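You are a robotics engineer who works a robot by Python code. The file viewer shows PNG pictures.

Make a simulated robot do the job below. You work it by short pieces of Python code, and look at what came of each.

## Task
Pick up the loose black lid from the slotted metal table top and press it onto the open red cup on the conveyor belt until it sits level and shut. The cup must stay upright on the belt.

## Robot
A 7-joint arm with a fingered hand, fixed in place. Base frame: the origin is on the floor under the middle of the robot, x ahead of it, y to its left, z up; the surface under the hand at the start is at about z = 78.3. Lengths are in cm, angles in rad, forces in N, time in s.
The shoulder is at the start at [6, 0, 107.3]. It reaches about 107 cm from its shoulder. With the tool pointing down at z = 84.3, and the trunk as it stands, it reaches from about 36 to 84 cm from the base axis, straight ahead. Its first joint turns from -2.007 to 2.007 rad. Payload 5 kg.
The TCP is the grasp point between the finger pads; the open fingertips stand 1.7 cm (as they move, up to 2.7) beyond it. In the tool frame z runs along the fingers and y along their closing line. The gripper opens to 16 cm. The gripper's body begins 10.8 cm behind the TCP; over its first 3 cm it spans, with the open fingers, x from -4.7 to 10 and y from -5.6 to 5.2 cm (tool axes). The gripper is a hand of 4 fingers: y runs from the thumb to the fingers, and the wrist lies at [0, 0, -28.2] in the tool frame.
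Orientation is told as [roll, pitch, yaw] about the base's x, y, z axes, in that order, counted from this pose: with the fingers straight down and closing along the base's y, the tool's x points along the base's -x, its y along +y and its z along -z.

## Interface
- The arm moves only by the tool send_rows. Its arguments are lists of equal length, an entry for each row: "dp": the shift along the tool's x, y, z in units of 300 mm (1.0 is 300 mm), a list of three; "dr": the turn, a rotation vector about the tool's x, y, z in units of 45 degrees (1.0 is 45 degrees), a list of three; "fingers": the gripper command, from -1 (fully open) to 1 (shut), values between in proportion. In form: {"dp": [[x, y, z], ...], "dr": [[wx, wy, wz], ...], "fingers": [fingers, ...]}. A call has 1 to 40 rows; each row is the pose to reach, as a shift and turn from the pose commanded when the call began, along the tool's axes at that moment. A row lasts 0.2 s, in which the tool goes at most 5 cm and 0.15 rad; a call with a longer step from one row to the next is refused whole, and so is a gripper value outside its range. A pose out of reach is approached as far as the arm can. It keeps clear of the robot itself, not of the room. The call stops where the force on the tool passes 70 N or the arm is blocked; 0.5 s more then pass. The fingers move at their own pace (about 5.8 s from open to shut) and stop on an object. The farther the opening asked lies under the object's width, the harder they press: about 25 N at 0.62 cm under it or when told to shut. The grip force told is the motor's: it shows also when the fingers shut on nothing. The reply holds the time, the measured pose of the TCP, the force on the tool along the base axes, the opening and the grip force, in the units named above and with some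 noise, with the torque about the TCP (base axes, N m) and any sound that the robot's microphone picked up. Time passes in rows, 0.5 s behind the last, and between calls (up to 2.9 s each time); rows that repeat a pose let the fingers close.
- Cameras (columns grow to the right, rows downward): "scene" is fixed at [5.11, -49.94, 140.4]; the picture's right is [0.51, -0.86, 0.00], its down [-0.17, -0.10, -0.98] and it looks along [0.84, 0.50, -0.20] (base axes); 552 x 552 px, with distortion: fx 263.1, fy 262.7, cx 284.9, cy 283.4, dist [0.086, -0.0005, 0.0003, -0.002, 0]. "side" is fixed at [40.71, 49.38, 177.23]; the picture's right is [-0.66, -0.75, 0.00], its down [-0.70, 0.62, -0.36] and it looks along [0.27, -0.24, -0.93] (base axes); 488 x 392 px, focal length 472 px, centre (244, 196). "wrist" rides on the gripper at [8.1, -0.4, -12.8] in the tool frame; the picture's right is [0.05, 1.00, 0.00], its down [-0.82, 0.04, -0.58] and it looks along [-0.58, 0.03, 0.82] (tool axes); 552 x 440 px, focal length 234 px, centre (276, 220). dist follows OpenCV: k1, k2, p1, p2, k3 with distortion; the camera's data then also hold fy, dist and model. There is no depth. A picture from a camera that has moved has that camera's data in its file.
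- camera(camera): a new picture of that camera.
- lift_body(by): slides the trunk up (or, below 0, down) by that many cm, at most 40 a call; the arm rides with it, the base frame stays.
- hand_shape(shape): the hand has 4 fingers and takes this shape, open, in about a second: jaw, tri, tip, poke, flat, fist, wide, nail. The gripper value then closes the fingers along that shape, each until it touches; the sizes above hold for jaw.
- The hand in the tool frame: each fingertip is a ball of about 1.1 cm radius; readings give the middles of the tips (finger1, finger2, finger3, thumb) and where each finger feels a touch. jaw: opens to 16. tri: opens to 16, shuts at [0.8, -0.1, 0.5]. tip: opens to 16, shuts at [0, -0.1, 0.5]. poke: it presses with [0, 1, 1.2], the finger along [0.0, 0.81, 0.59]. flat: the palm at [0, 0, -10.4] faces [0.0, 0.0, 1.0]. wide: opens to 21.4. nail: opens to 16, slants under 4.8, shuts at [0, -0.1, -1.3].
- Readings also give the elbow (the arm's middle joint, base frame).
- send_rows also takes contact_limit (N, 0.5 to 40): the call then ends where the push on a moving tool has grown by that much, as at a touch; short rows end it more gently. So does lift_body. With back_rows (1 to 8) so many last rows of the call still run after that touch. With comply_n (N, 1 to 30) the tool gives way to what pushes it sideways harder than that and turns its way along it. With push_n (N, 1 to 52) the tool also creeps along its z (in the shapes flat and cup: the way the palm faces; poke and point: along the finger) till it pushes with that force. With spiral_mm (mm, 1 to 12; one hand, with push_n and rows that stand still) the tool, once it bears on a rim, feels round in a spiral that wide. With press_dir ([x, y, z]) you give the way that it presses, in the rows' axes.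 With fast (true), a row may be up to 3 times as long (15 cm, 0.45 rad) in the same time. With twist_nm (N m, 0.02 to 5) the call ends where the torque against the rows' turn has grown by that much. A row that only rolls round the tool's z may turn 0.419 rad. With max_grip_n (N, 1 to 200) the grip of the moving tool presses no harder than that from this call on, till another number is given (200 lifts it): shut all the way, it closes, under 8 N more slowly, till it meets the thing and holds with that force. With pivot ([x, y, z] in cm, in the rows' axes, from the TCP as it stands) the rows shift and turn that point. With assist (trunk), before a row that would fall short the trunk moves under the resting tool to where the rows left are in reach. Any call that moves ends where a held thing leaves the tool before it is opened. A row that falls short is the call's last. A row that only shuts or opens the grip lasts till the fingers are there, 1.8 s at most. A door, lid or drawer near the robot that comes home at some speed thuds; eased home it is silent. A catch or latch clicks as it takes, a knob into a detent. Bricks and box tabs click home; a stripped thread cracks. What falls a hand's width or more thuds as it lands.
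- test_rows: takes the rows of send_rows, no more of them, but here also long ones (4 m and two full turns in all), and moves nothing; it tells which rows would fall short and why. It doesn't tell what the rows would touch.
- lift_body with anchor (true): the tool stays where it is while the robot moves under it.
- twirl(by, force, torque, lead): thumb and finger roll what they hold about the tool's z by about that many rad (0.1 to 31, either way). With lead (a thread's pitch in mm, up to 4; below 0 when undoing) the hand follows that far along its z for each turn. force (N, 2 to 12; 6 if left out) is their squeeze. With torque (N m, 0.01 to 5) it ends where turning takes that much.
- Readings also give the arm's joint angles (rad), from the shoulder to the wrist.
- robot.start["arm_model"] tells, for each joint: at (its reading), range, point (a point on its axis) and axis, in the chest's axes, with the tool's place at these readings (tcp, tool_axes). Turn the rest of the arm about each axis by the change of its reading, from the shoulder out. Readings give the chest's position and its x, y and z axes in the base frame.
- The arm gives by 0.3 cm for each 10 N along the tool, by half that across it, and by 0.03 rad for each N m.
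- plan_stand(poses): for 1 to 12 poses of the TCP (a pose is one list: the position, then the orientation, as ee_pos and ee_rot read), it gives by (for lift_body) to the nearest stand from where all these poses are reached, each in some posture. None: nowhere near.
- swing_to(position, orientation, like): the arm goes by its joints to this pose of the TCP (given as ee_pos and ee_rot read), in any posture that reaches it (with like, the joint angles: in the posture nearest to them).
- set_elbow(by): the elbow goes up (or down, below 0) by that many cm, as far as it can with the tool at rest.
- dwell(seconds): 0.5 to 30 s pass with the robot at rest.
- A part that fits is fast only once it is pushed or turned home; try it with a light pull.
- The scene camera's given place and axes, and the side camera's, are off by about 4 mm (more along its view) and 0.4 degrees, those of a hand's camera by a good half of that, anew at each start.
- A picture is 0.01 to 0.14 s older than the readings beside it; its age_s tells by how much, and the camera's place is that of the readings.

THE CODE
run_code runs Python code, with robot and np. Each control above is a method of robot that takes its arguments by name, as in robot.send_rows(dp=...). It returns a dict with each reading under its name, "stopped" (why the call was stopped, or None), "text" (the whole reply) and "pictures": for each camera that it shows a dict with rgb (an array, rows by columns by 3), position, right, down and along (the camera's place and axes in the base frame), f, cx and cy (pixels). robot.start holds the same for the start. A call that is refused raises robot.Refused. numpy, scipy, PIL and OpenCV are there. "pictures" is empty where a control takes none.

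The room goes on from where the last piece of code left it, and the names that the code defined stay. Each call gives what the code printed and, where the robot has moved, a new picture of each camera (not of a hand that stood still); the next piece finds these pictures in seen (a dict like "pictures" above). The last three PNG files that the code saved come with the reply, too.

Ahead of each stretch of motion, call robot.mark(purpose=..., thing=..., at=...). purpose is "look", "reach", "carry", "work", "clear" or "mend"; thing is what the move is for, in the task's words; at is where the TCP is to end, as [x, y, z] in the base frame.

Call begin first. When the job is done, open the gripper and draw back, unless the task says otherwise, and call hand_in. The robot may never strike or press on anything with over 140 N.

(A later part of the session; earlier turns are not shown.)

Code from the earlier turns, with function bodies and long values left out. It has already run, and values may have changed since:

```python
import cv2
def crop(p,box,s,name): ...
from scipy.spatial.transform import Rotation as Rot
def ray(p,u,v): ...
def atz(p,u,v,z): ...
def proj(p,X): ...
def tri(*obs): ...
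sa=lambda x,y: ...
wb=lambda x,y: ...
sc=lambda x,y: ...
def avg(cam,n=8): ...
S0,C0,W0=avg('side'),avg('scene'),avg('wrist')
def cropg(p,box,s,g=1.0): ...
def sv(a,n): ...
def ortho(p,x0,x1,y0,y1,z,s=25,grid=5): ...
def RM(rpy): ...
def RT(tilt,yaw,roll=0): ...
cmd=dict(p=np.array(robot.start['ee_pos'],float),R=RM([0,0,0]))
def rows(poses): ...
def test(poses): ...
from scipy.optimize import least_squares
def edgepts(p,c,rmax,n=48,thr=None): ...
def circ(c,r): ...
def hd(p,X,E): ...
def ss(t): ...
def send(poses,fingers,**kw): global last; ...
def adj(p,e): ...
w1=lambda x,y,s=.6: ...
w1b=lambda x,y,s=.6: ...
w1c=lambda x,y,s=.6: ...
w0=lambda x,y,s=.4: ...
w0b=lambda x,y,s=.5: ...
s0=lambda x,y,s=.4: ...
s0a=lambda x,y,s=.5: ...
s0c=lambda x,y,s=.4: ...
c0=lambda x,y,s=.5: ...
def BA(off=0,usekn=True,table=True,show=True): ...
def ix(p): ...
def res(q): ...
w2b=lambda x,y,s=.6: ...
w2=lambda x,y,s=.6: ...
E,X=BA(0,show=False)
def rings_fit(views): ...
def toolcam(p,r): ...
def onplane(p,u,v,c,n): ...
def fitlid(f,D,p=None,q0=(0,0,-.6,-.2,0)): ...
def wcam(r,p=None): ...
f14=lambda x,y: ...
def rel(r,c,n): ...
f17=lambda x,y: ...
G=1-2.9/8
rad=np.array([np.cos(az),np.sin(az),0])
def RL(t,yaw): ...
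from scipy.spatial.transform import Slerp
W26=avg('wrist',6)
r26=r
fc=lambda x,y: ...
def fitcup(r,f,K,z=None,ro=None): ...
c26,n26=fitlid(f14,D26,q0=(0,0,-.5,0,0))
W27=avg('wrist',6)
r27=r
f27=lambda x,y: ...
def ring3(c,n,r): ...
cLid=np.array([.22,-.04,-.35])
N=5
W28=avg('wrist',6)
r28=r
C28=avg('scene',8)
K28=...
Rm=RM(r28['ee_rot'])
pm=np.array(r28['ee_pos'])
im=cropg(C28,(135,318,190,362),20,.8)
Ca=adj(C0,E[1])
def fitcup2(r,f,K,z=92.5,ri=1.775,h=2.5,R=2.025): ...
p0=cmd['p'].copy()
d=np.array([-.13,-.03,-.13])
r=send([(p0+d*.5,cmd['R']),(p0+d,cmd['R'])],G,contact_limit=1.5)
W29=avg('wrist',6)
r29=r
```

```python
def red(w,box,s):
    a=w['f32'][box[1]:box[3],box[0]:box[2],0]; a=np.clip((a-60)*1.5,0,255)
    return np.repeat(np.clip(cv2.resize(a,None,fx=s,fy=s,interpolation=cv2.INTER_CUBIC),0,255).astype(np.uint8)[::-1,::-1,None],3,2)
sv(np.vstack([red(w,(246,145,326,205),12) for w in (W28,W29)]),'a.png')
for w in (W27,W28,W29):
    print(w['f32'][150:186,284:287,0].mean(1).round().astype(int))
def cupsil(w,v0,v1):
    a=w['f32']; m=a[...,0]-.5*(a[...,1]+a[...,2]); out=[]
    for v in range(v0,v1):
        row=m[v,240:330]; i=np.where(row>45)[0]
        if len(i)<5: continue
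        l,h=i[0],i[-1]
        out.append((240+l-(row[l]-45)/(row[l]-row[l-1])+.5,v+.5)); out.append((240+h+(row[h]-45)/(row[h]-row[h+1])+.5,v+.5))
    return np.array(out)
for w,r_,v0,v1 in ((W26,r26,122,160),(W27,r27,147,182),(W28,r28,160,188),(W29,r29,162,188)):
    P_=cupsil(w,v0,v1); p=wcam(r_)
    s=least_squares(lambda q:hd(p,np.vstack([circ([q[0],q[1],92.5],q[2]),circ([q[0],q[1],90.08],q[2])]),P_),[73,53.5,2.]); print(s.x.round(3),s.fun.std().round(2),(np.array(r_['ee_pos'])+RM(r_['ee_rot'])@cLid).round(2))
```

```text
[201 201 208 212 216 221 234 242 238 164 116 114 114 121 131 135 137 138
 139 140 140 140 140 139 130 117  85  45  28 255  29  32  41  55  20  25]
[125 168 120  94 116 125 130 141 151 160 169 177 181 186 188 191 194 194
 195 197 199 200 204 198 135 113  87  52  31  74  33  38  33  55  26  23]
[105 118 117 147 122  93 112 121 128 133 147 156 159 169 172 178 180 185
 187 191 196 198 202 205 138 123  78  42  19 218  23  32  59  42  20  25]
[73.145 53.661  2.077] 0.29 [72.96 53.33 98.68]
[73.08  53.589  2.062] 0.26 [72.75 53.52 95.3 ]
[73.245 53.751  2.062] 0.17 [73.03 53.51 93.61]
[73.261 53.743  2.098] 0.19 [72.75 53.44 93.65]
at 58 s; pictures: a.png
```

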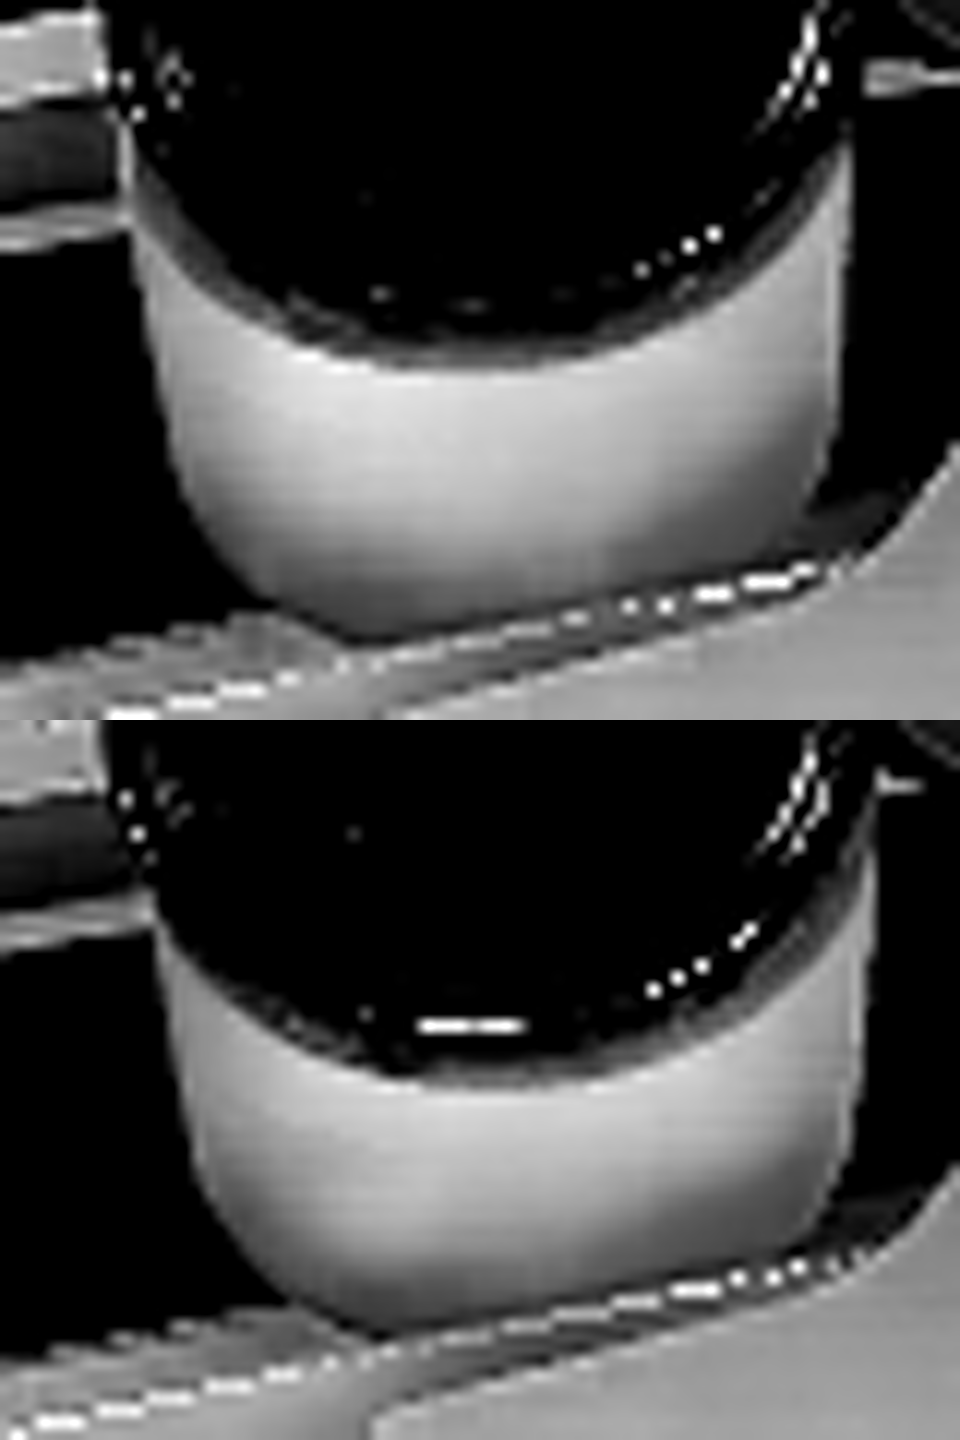

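```python
h29=np.array([np.cos(np.radians(29)),np.sin(np.radians(29)),0]); y29=np.array([-h29[1],h29[0],0])
p0=cmd['p'].copy(); d=.16*h29-.07*y29+[0,0,.08]
r=send([(p0+d*.5,cmd['R']),(p0+d,cmd['R'])],G,contact_limit=1.5)
W30=avg('wrist',6); r30=r
sv(np.hstack([cropg(w,(216,135,336,240),7,.7)[::-1,::-1] for w in (W28,W30)]),'a.png')
print(W30['f32'][150:186,284:287,0].mean(1).round().astype(int))
P_=cupsil(W30,160,188); p=wcam(r30)
s=least_squares(lambda q:hd(p,np.vstack([circ([q[0],q[1],92.5],q[2]),circ([q[0],q[1],90.08],q[2])]),P_),[73,53.5,2.]); print(s.x.round(3),(np.array(r['ee_pos'])+RM(r['ee_rot'])@cLid).round(2))
```

```text
t: 58.6
ee_pos: [73.27, 53.53, 93.38]
ee_rot: [0.045, -0.28, 0.499]
wrist_force: [-0.1, -0.4, 0.3]
torque: [0.01, -0.04, -0.01]
grip_width: 3.24
grip_force: 4.7
shape: nail
fingertips: [[2.95, 9.99, 0.15], [0.0, 2.62, -1.16], [-2.9, 10.02, 0.16], [-0.02, -2.81, -1.39]]
touch: [-, [0.43, 1.98, -0.2], -, [0.06, -2.03, -0.51]]
joint angles: [-0.693, 1.384, -0.094, 0.393, -0.255, 1.274, -1.778]
elbow: [36.27, 24.33, 124.4]
joints allow a turn about the tool's z of: [4.887, -1.222]
trunk travel left (down, up): [-82.2, 16.8]
chest position: [0.02, 0.04, 121.12]
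chest axes: [[1.0, 0.0, 0.0], [0.0, 1.0, -0.0002], [0.0, 0.0002, 1.0]]
[117 116 160 113 113 130 136 145 150 160 167 174 177 182 184 188 190 191
 194 195 197 199 202 181 115 102  73  39  19 216  23  32  58  42  21  25]
[73.303 53.635  2.077] [73.03 53.33 93.65]
at 59 s; pictures: scene, wrist, side, a.png
```

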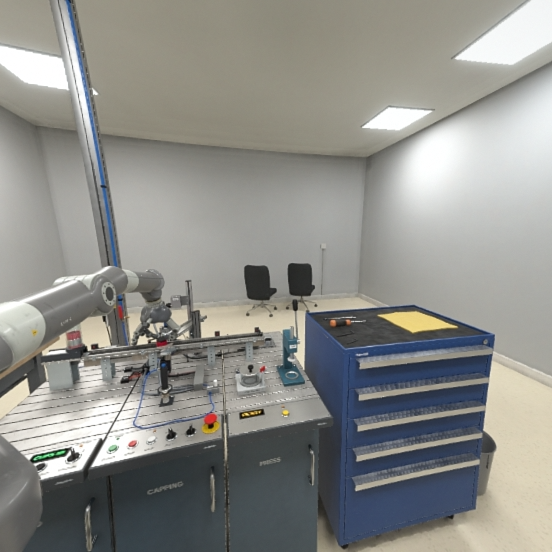

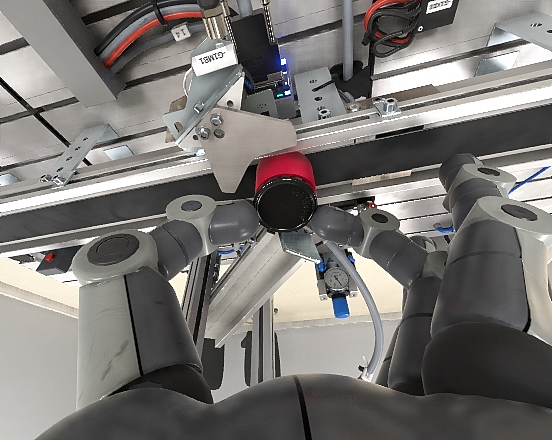

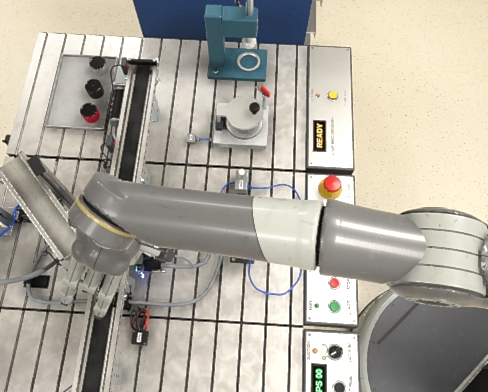

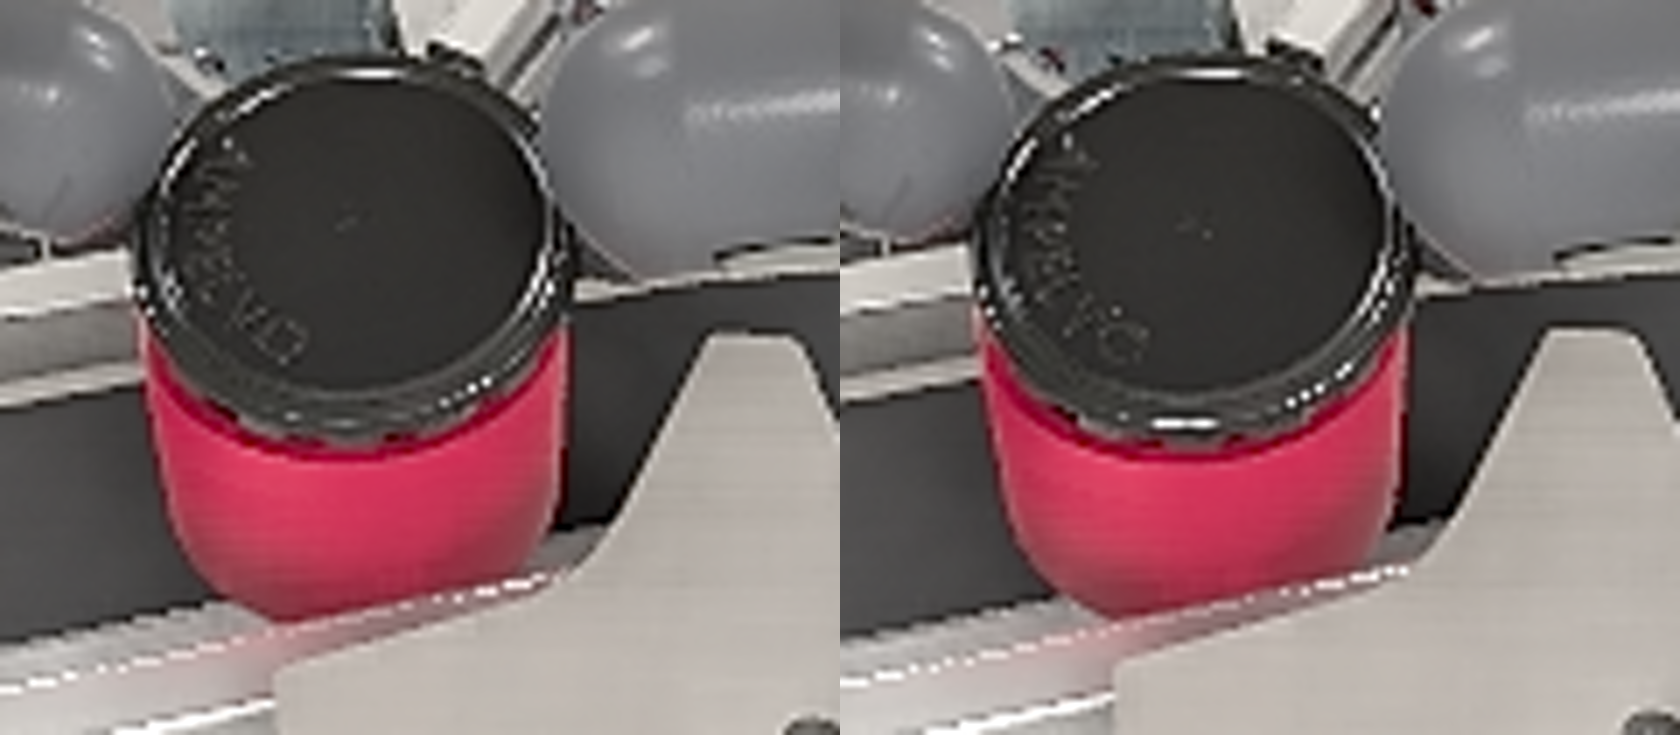

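```python
r=send([(cmd['p'].copy(),cmd['R'])]*3,[1-w/8 for w in (3.4,3.9,4.6)])
W31=avg('wrist',6); r31=r; C31=avg('scene',6)
sv(cropg(W31,(246,145,326,240),12,.6)[::-1,::-1].copy(),'a.png')
sv(cropg(C31,(135,318,190,362),20,.8),'b.png')
```

```text
t: 60.2
ee_pos: [73.29, 53.55, 93.39]
ee_rot: [0.045, -0.281, 0.502]
wrist_force: [0.5, -0.3, 0.3]
mean force: [-0.05, 0.02, -0.2]
torque: [0.02, 0.01, 0.04]
grip_width: 4.32
grip_force: 0.1
shape: nail
fingertips: [[2.97, 12.36, -1.39], [0.01, 3.24, -1.12], [-2.99, 12.49, -1.46], [0.02, -3.45, -1.43]]
joint angles: [-0.693, 1.384, -0.094, 0.394, -0.255, 1.274, -1.778]
elbow: [36.27, 24.42, 124.74]
joints allow a turn about the tool's z of: [4.887, -1.222]
trunk travel left (down, up): [-82.2, 16.8]
chest position: [0.03, 0.05, 121.11]
chest axes: [[1.0, 0.0, -0.0001], [0.0, 1.0, -0.0003], [0.0001, 0.0003, 1.0]]
at 60 s; pictures: scene, wrist, side, a.png, b.png
```

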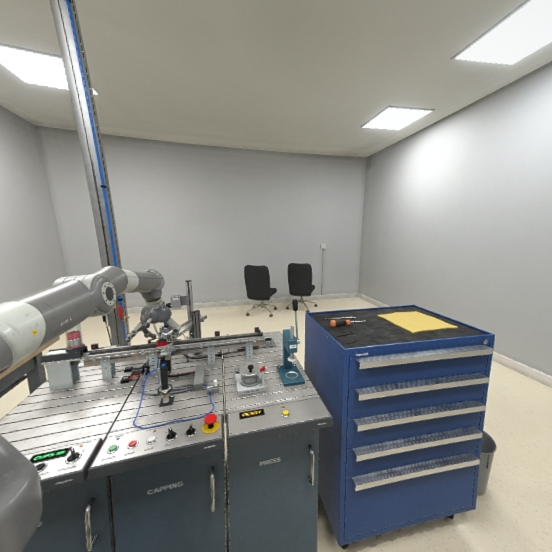

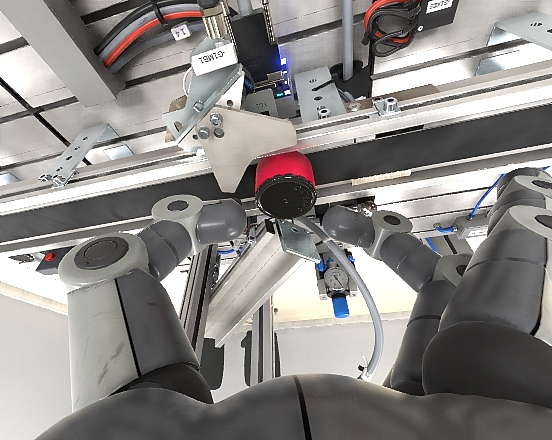

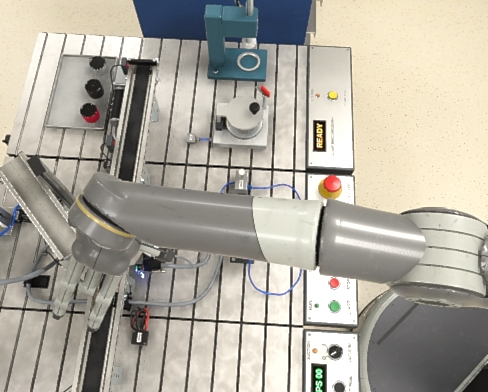

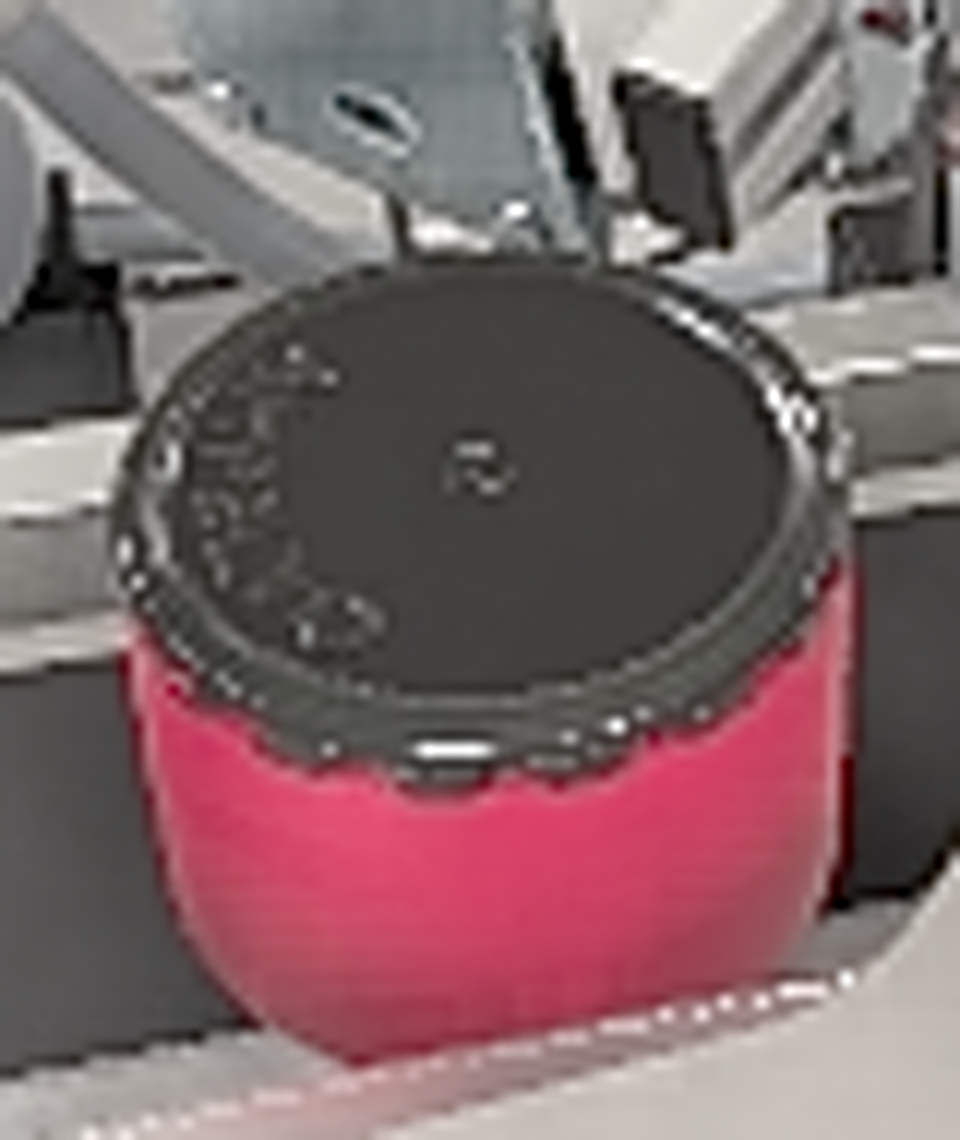

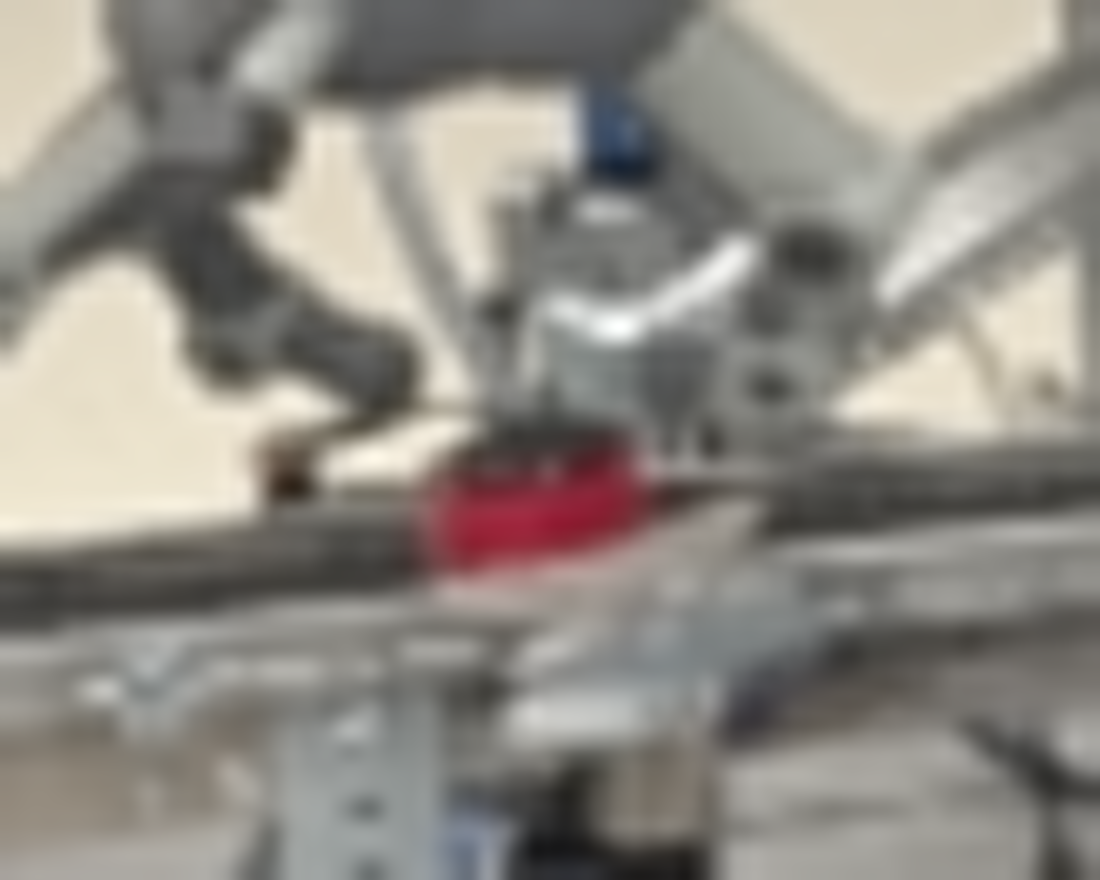

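```python
D31=dict(dot=[(478,470)],inner=[(150,520),(175,595),(250,660),(340,692),(450,703),(570,688),(680,640),(760,570),(802,470),(780,400),(700,322),(600,280),(470,268),(300,310),(165,455)],
 top=[(115,520),(125,550),(133,585),(225,690),(328,752),(450,752),(572,738),(617,725),(812,585),(845,500),(838,445),(760,320),(640,262),(480,250),(330,278),(190,360)],
 fb=[(200,705),(300,770),(440,800),(570,785),(700,730),(790,655)])
c31,n31=fitlid(f27,D31,q0=(0,0,.3,-.27,0))
Rm=RM(r31['ee_rot']); pm=np.array(r31['ee_pos']); L31=pm+Rm@c31; print(L31,Rm@n31)
P_=cupsil(W31,160,186); p=wcam(r31)
s=least_squares(lambda q:hd(p,np.vstack([circ([q[0],q[1],92.5],q[2]),circ([q[0],q[1],90.08],q[2])]),P_),[73,53.5,2.]); print(s.x.round(3))
for z in (92.7,92.8,92.9,93.0,93.1): print(atz(p,*f27(478,470),z).round(2))
print(cmd['p'])
sv(np.hstack([cropg(S0,(74,95,108,129),20,.6),cropg(C0,(255,325,289,359),20,.7)]),'a.png')
```

```text
c [0.17 0.04 0.62] n [-0.274  0.066 -0.959] sd [0.038 0.01  0.069 0.009 0.01 ] rms 0.036
[73.26259771 53.6104534  92.74407636] [-0.01418566  0.01862688  0.99972587]
[73.307 53.628  2.073]
[73.26 53.6  92.7 ]
[73.17 53.53 92.8 ]
[73.09 53.47 92.9 ]
[73.  53.4 93. ]
[72.91 53.34 93.1 ]
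[73.11063965 53.67573248 93.32151726]
at 60 s; pictures: a.png
```

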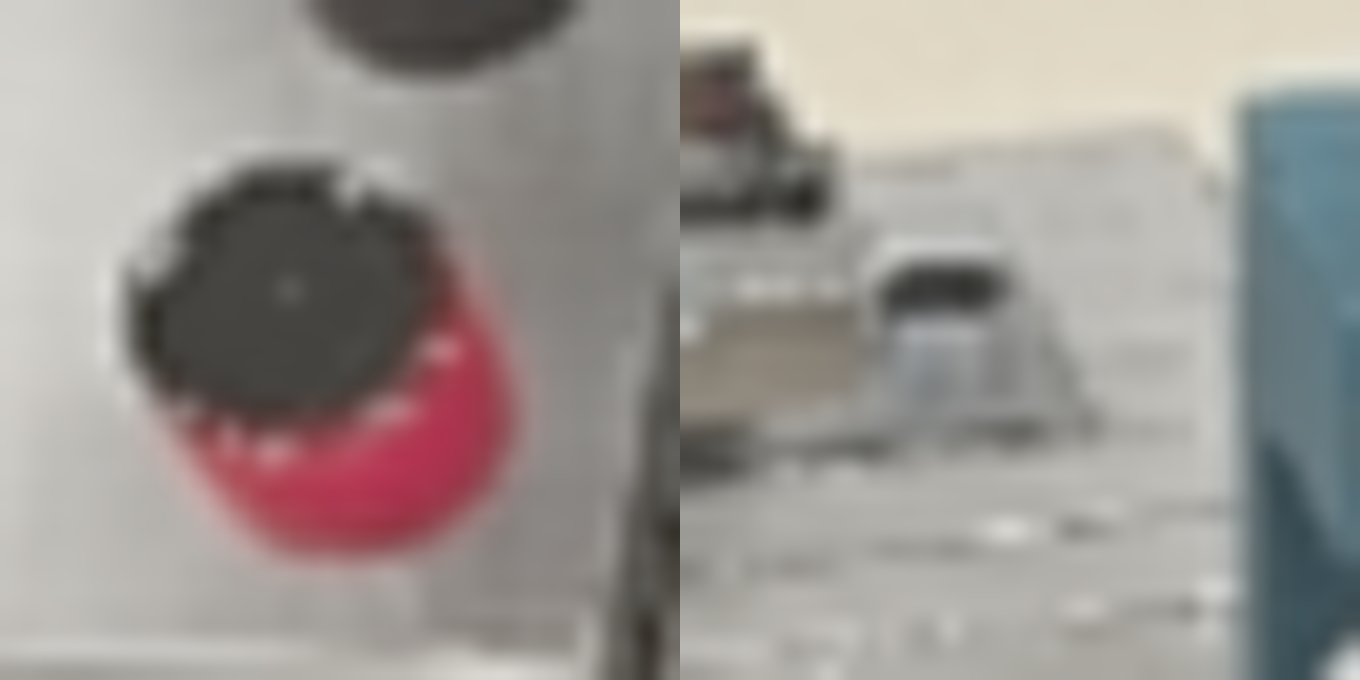

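```python
Rp=RL(18,29); tipq=np.array([.68,-.1,-.14]); LC=np.array([73.17,53.53,92.8])
off=pm-cmd['p']
pe=LC-Rp@tipq-off; p0=cmd['p'].copy()
sl=Slerp([0,1],Rot.from_matrix([cmd['R'],Rp])); path=[]; GP=1-.7/8
for i in range(1,9):
    a=ss(i/7); p=p0+(pe-p0)*a; p[2]=p0[2]+.5*ss(i/3)-.25*ss((i-5)/3); path.append((p,sl(a).as_matrix()))
for h in (.45,.2,0,-.2,-.4): path.append((pe+[0,0,h],Rp))
print(test(path))
robot.mark(purpose="work",thing="black lid on the red cup",at=(pe+off).round(1).tolist())
r=send(path,GP,max_grip_n=200,contact_limit=2.5)
W32=avg('wrist',4); r32=r
sv(cropg(W32,(226,145,346,250),9,.6)[::-1,::-1].copy(),'a.png')
```

```text
every row is in reach
fingertips at the last pose, as now bent (base frame): [[64.7, 63.2, 93.5], [71.7, 56.6, 93.8], [69.6, 66.0, 95.4], [75.0, 50.7, 93.6]]
t: 63.4
ee_pos: [73.64, 54.01, 92.89]
ee_rot: [0.046, -0.308, 0.501]
wrist_force: [0.4, -0.5, 2.1]
torque: [-0.02, 0.0, 0.01]
grip_width: 0.75
grip_force: 0.0
shape: nail
fingertips: [[2.9, 12.48, -1.44], [0.02, 1.4, -1.21], [-2.99, 12.49, -1.46], [-0.04, -1.59, -1.44]]
touch: [-, -, -, [0.81, -1.24, -0.21]]
joint angles: [-0.695, 1.377, -0.087, 0.424, -0.246, 1.211, -1.756]
elbow: [35.84, 24.53, 124.86]
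joints allow a turn about the tool's z of: [4.887, -1.222]
trunk travel left (down, up): [-82.1, 16.9]
chest position: [0.02, 0.04, 121.11]
chest axes: [[1.0, 0.0, 0.0], [0.0, 1.0, -0.0002], [0.0, 0.0002, 1.0]]
heard: snap
stopped in row 13: the force on the tool changed by as much as was asked; the commanded pose now lies on the row's line, as far along as the tool got
at 63 s; pictures: scene, wrist, side, a.png
```

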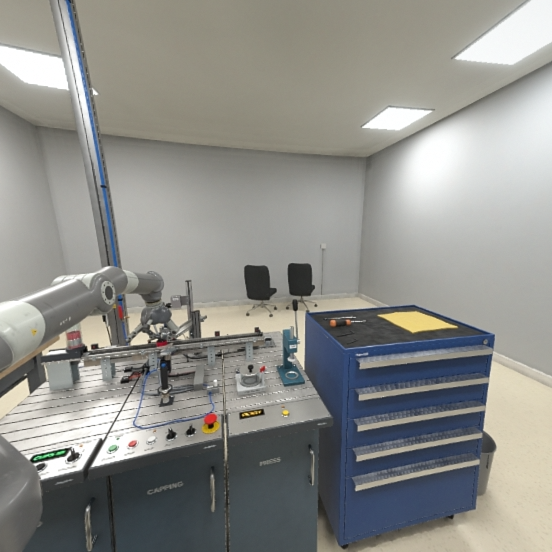

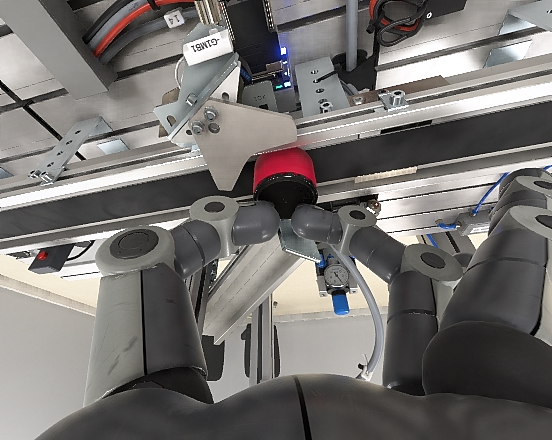

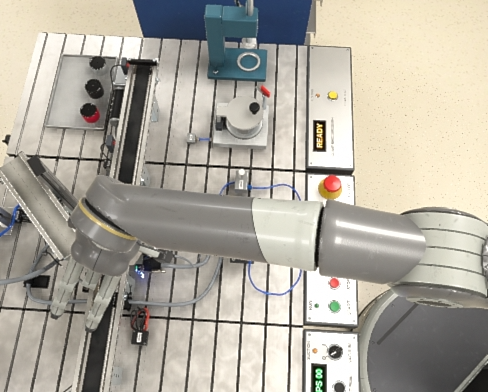

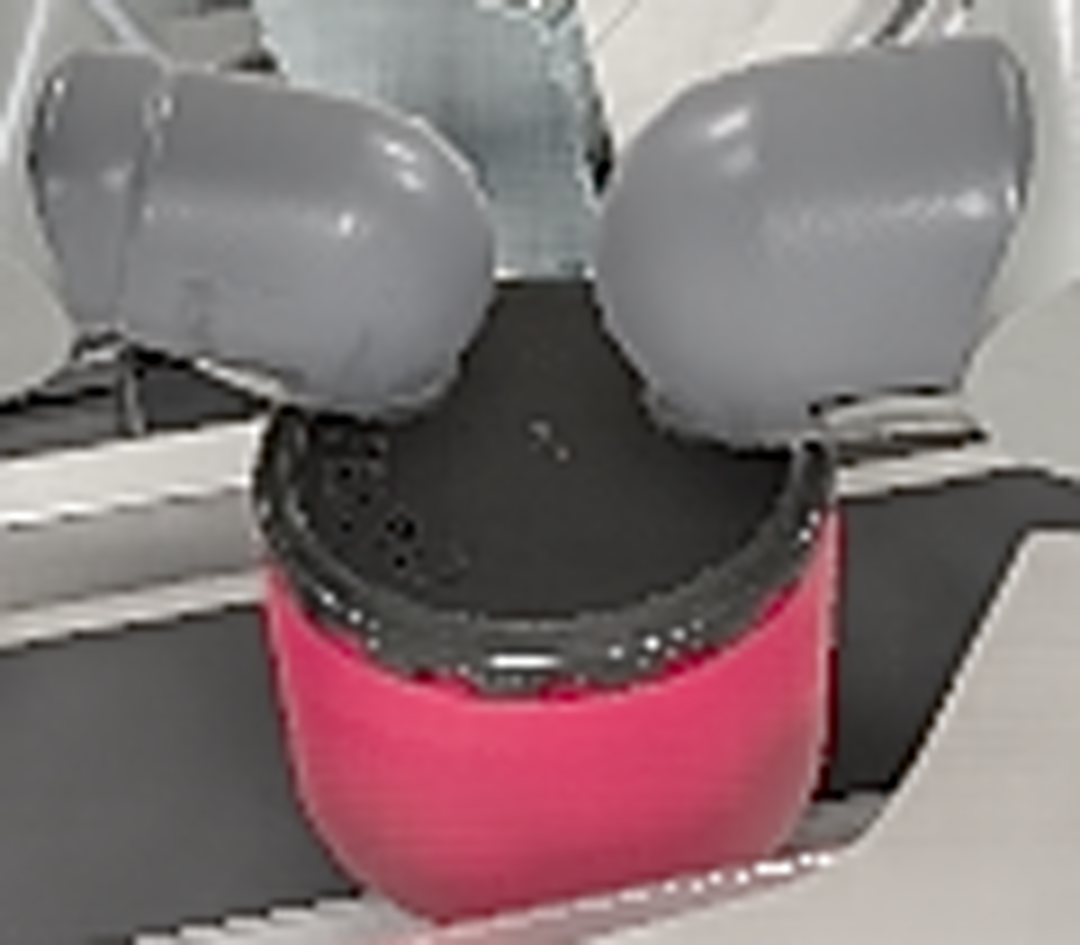

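```python
down=(cmd['R'].T@[0,0,-1.]).tolist()
r=send([(cmd['p'].copy(),cmd['R'])]*6,GP,push_n=12,press_dir=down)
W33=avg('wrist',4); r33=r
sv(cropg(W33,(226,145,346,250),9,.6)[::-1,::-1].copy(),'a.png')
```

```text
t: 65.0
ee_pos: [73.6, 54.05, 92.79]
ee_rot: [0.046, -0.312, 0.503]
wrist_force: [0.7, 0.7, 12.9]
mean force: [0.25, -0.19, 9.52]
torque: [-0.18, 0.0, 0.01]
grip_width: 0.78
grip_force: 0.0
shape: nail
fingertips: [[2.9, 12.48, -1.44], [0.02, 1.4, -1.21], [-2.99, 12.49, -1.46], [0.08, -1.54, -1.5]]
touch: [-, [0.63, 0.64, -0.2], -, [0.76, -1.31, -0.23]]
joint angles: [-0.695, 1.379, -0.087, 0.426, -0.246, 1.203, -1.752]
elbow: [35.84, 24.53, 124.86]
joints allow a turn about the tool's z of: [4.887, -1.222]
trunk travel left (down, up): [-82.1, 16.9]
chest position: [-0.09, -0.11, 121.28]
chest axes: [[1.0, 0.0, 0.0008], [0.0, 1.0, 0.0004], [-0.0008, -0.0004, 1.0]]
at 65 s; pictures: scene, wrist, side, a.png
```

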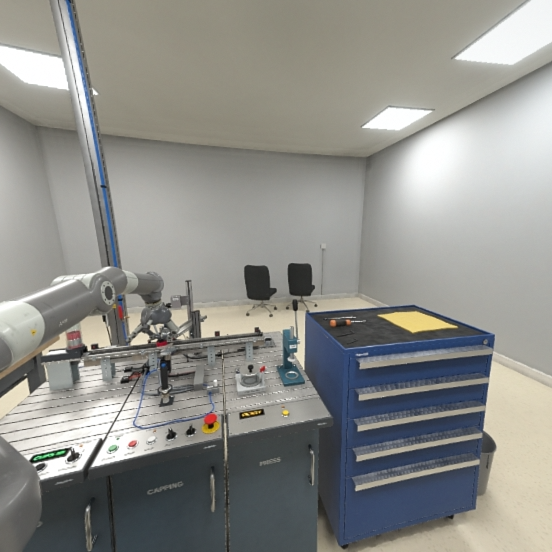

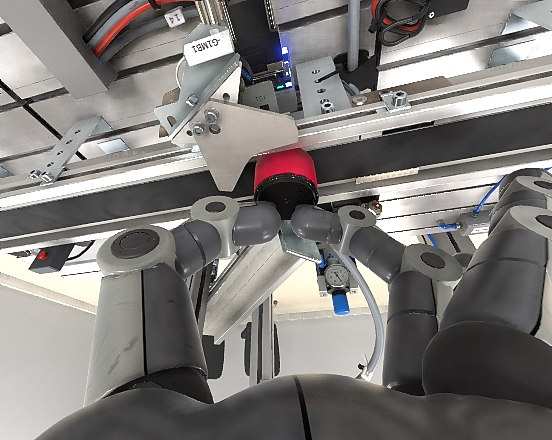

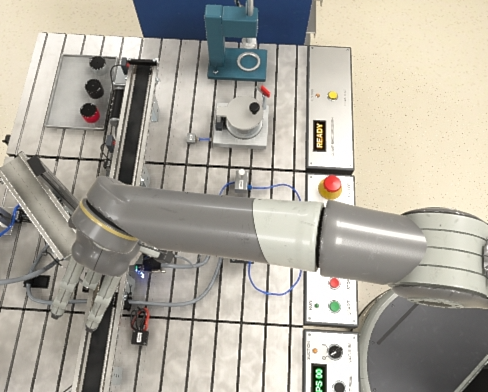

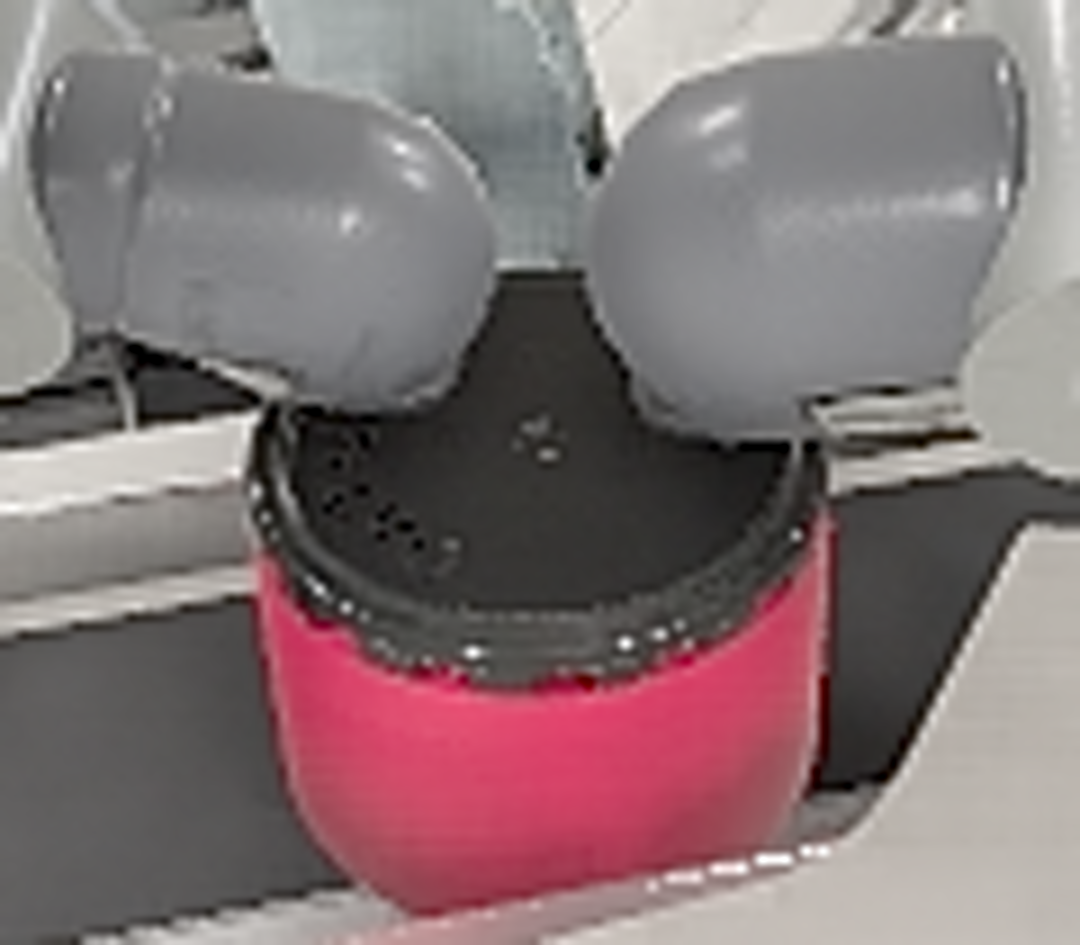

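```python
P0=cmd['p'].copy(); P3=P0-10*rad+[0,0,13]; P1=P0+[0,0,8]; N=12
robot.mark(purpose="clear",thing="capped red cup",at=P3.round(1).tolist())
path=[]
for i in range(1,N+1):
    s=ss(i/N); path.append(((1-s)**2*P0+2*s*(1-s)*P1+s*s*P3,cmd['R']))
r=send(path,[GP]*3+[-1]*(N-3))
W34=avg('wrist',6); r34=r; C34=avg('scene',6); S34=avg('side',6)
u,v=proj(wcam(r),[73.15,53.55,92])[0].astype(int)
bx=(u-30,v-30,u+30,v+30); print(bx)
sv(cropg(W34,bx,18,.6)[::-1,::-1].copy(),'a.png')
sv(np.hstack([cropg(C0,(20,300,320,490),3),cropg(C34,(20,300,320,490),3)]),'b.png')
sv(cropg(C34,(135,318,190,362),20,.8),'c.png')
```

```text
t: 67.7
ee_pos: [65.79, 47.81, 105.03]
ee_rot: [0.049, -0.31, 0.499]
wrist_force: [-0.6, 0.1, 0.2]
torque: [0.03, 0.01, 0.02]
grip_width: 16.0
grip_force: 0.0
shape: nail
fingertips: [[2.9, 12.48, -1.44], [0.02, 9.03, 0.61], [-2.99, 12.49, -1.46], [0.04, -9.27, 0.4]]
joint angles: [-0.707, 0.806, -0.056, 1.21, -0.202, 0.949, -1.684]
elbow: [29.46, 19.47, 144.96]
joints allow a turn about the tool's z of: [5.411, -1.571]
trunk travel left (down, up): [-82.1, 16.9]
chest position: [0.03, 0.08, 121.31]
chest axes: [[1.0, 0.0, -0.0002], [0.0, 1.0, -0.0003], [0.0002, 0.0003, 1.0]]
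(np.int64(255), np.int64(146), np.int64(315), np.int64(206))
at 68 s; pictures: scene, wrist, side, a.png, b.png, c.png
```

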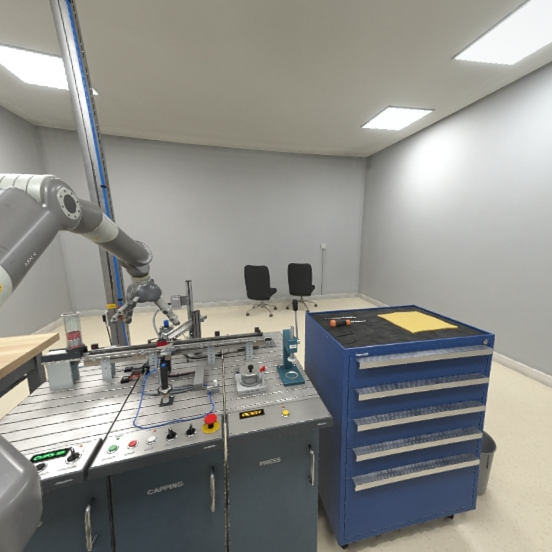

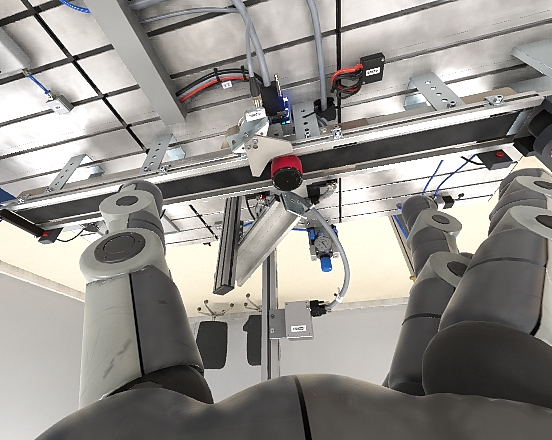

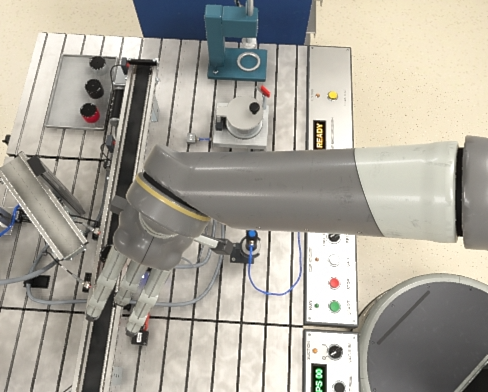

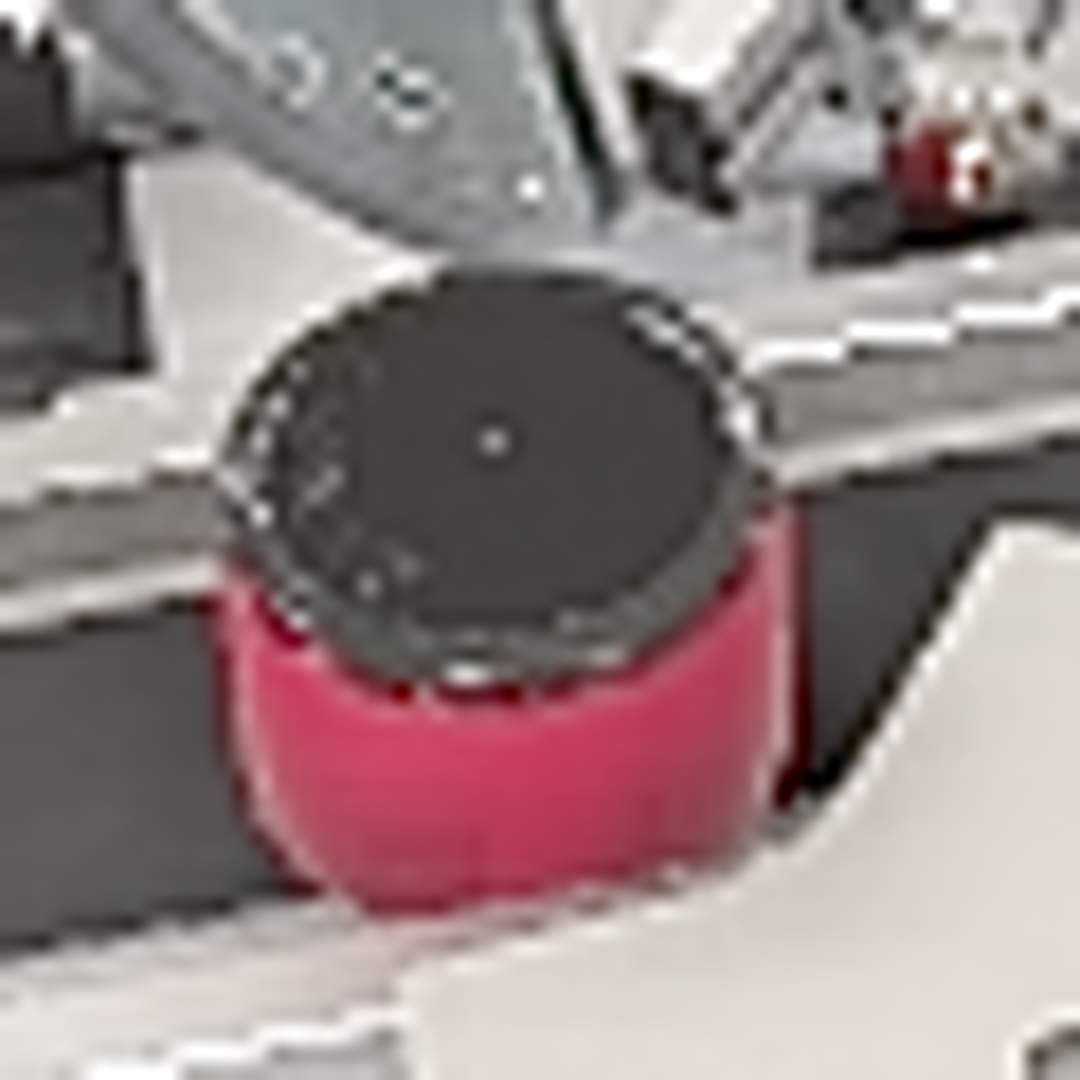

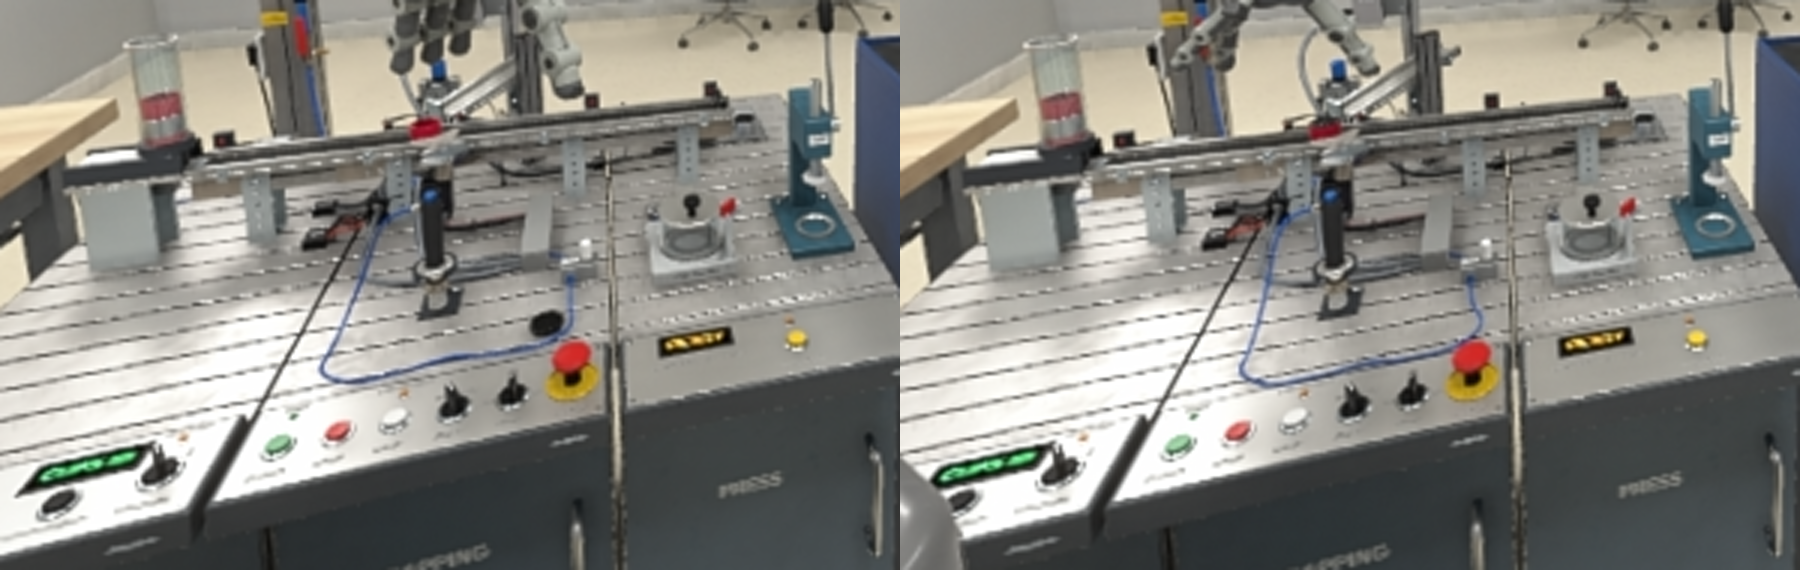

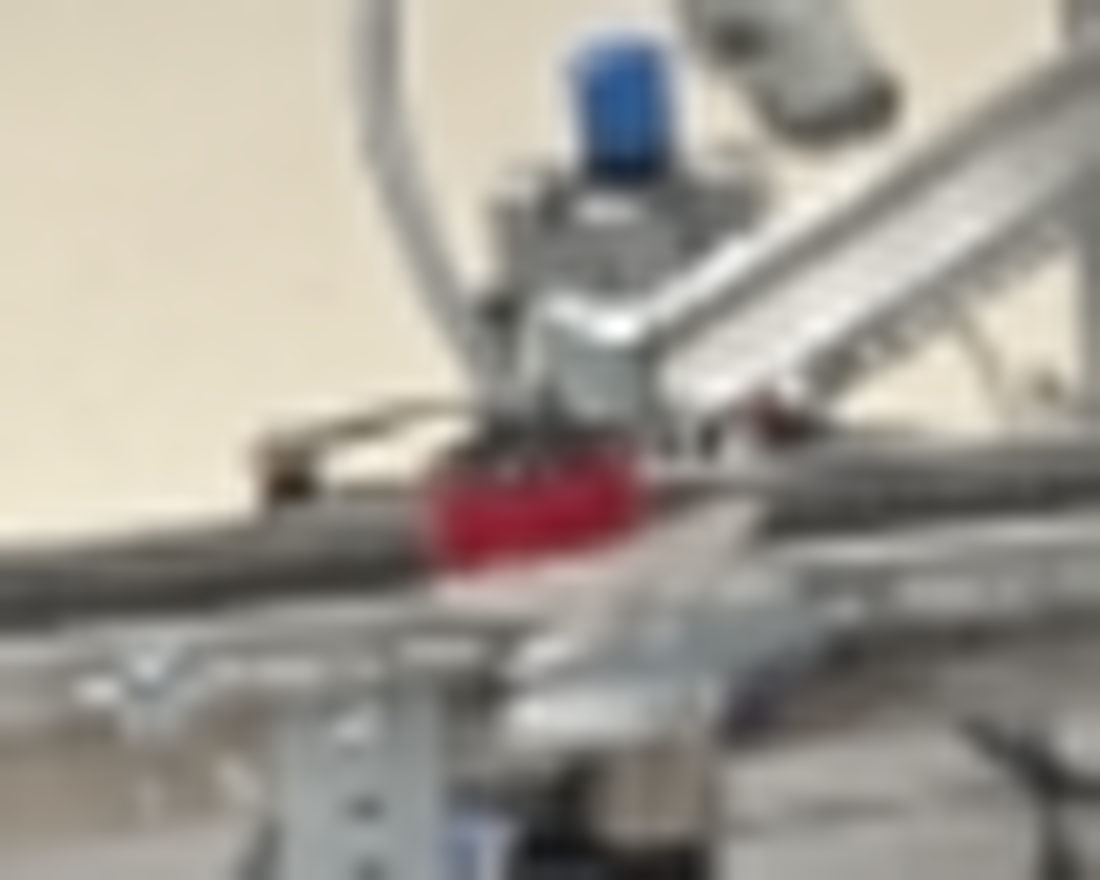

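```python
f34=lambda x,y:(315-x/18,206-y/18)
D34=dict(dot=[(493,440)],inner=[(262,440),(282,405),(258,510),(385,625),(490,640),(570,620),(720,530),(738,420),(670,330),(520,285)],
 top=[(218,470),(298,618),(465,675),(605,657),(765,490),(772,420),(700,310),(600,270),(480,262),(370,288),(265,370)])
c34,n34=fitlid(f34,D34,q0=(-3,0,14,-.3,0)); Rm=RM(r34['ee_rot']); n=Rm@n34
print(np.array(r34['ee_pos'])+Rm@c34,'tilt deg',np.degrees(np.arccos(n[2])))
```

```text
c [  9.05  -1.13 -14.28] n [-0.803  0.15  -0.576] sd [0.173 0.311 0.337 0.302 1.72 ] rms 0.314
[ 55.29450902  40.00275392 115.79453146] tilt deg 36.857200294657424
at 68 s; pictures: none, as the robot has not moved
```

```python
c0_=Rm.T@(np.array([73.15,53.55,92.8])-np.array(r34['ee_pos']))
for a,b in ((-.3,.05),(-.15,-.1)):
    c34,n34=fitlid(f34,D34,q0=(*c0_,a,b)); n=Rm@n34
    print((np.array(r34['ee_pos'])+Rm@c34).round(2),'tilt deg',np.degrees(np.arccos(n[2])).round(1))
```

```text
c [-5.25  1.03 14.97] n [-0.288  0.053 -0.956] sd [0.105 0.021 0.22  0.015 0.017] rms 0.042
[73.33 53.93 92.44] tilt deg 1.1
c [-5.25  1.03 14.97] n [-0.288  0.053 -0.956] sd [0.105 0.021 0.22  0.015 0.017] rms 0.042
[73.33 53.93 92.44] tilt deg 1.1
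at 68 s; pictures: none, as the robot has not moved
```

Request:
hand_in()

```text
Handed in.
```

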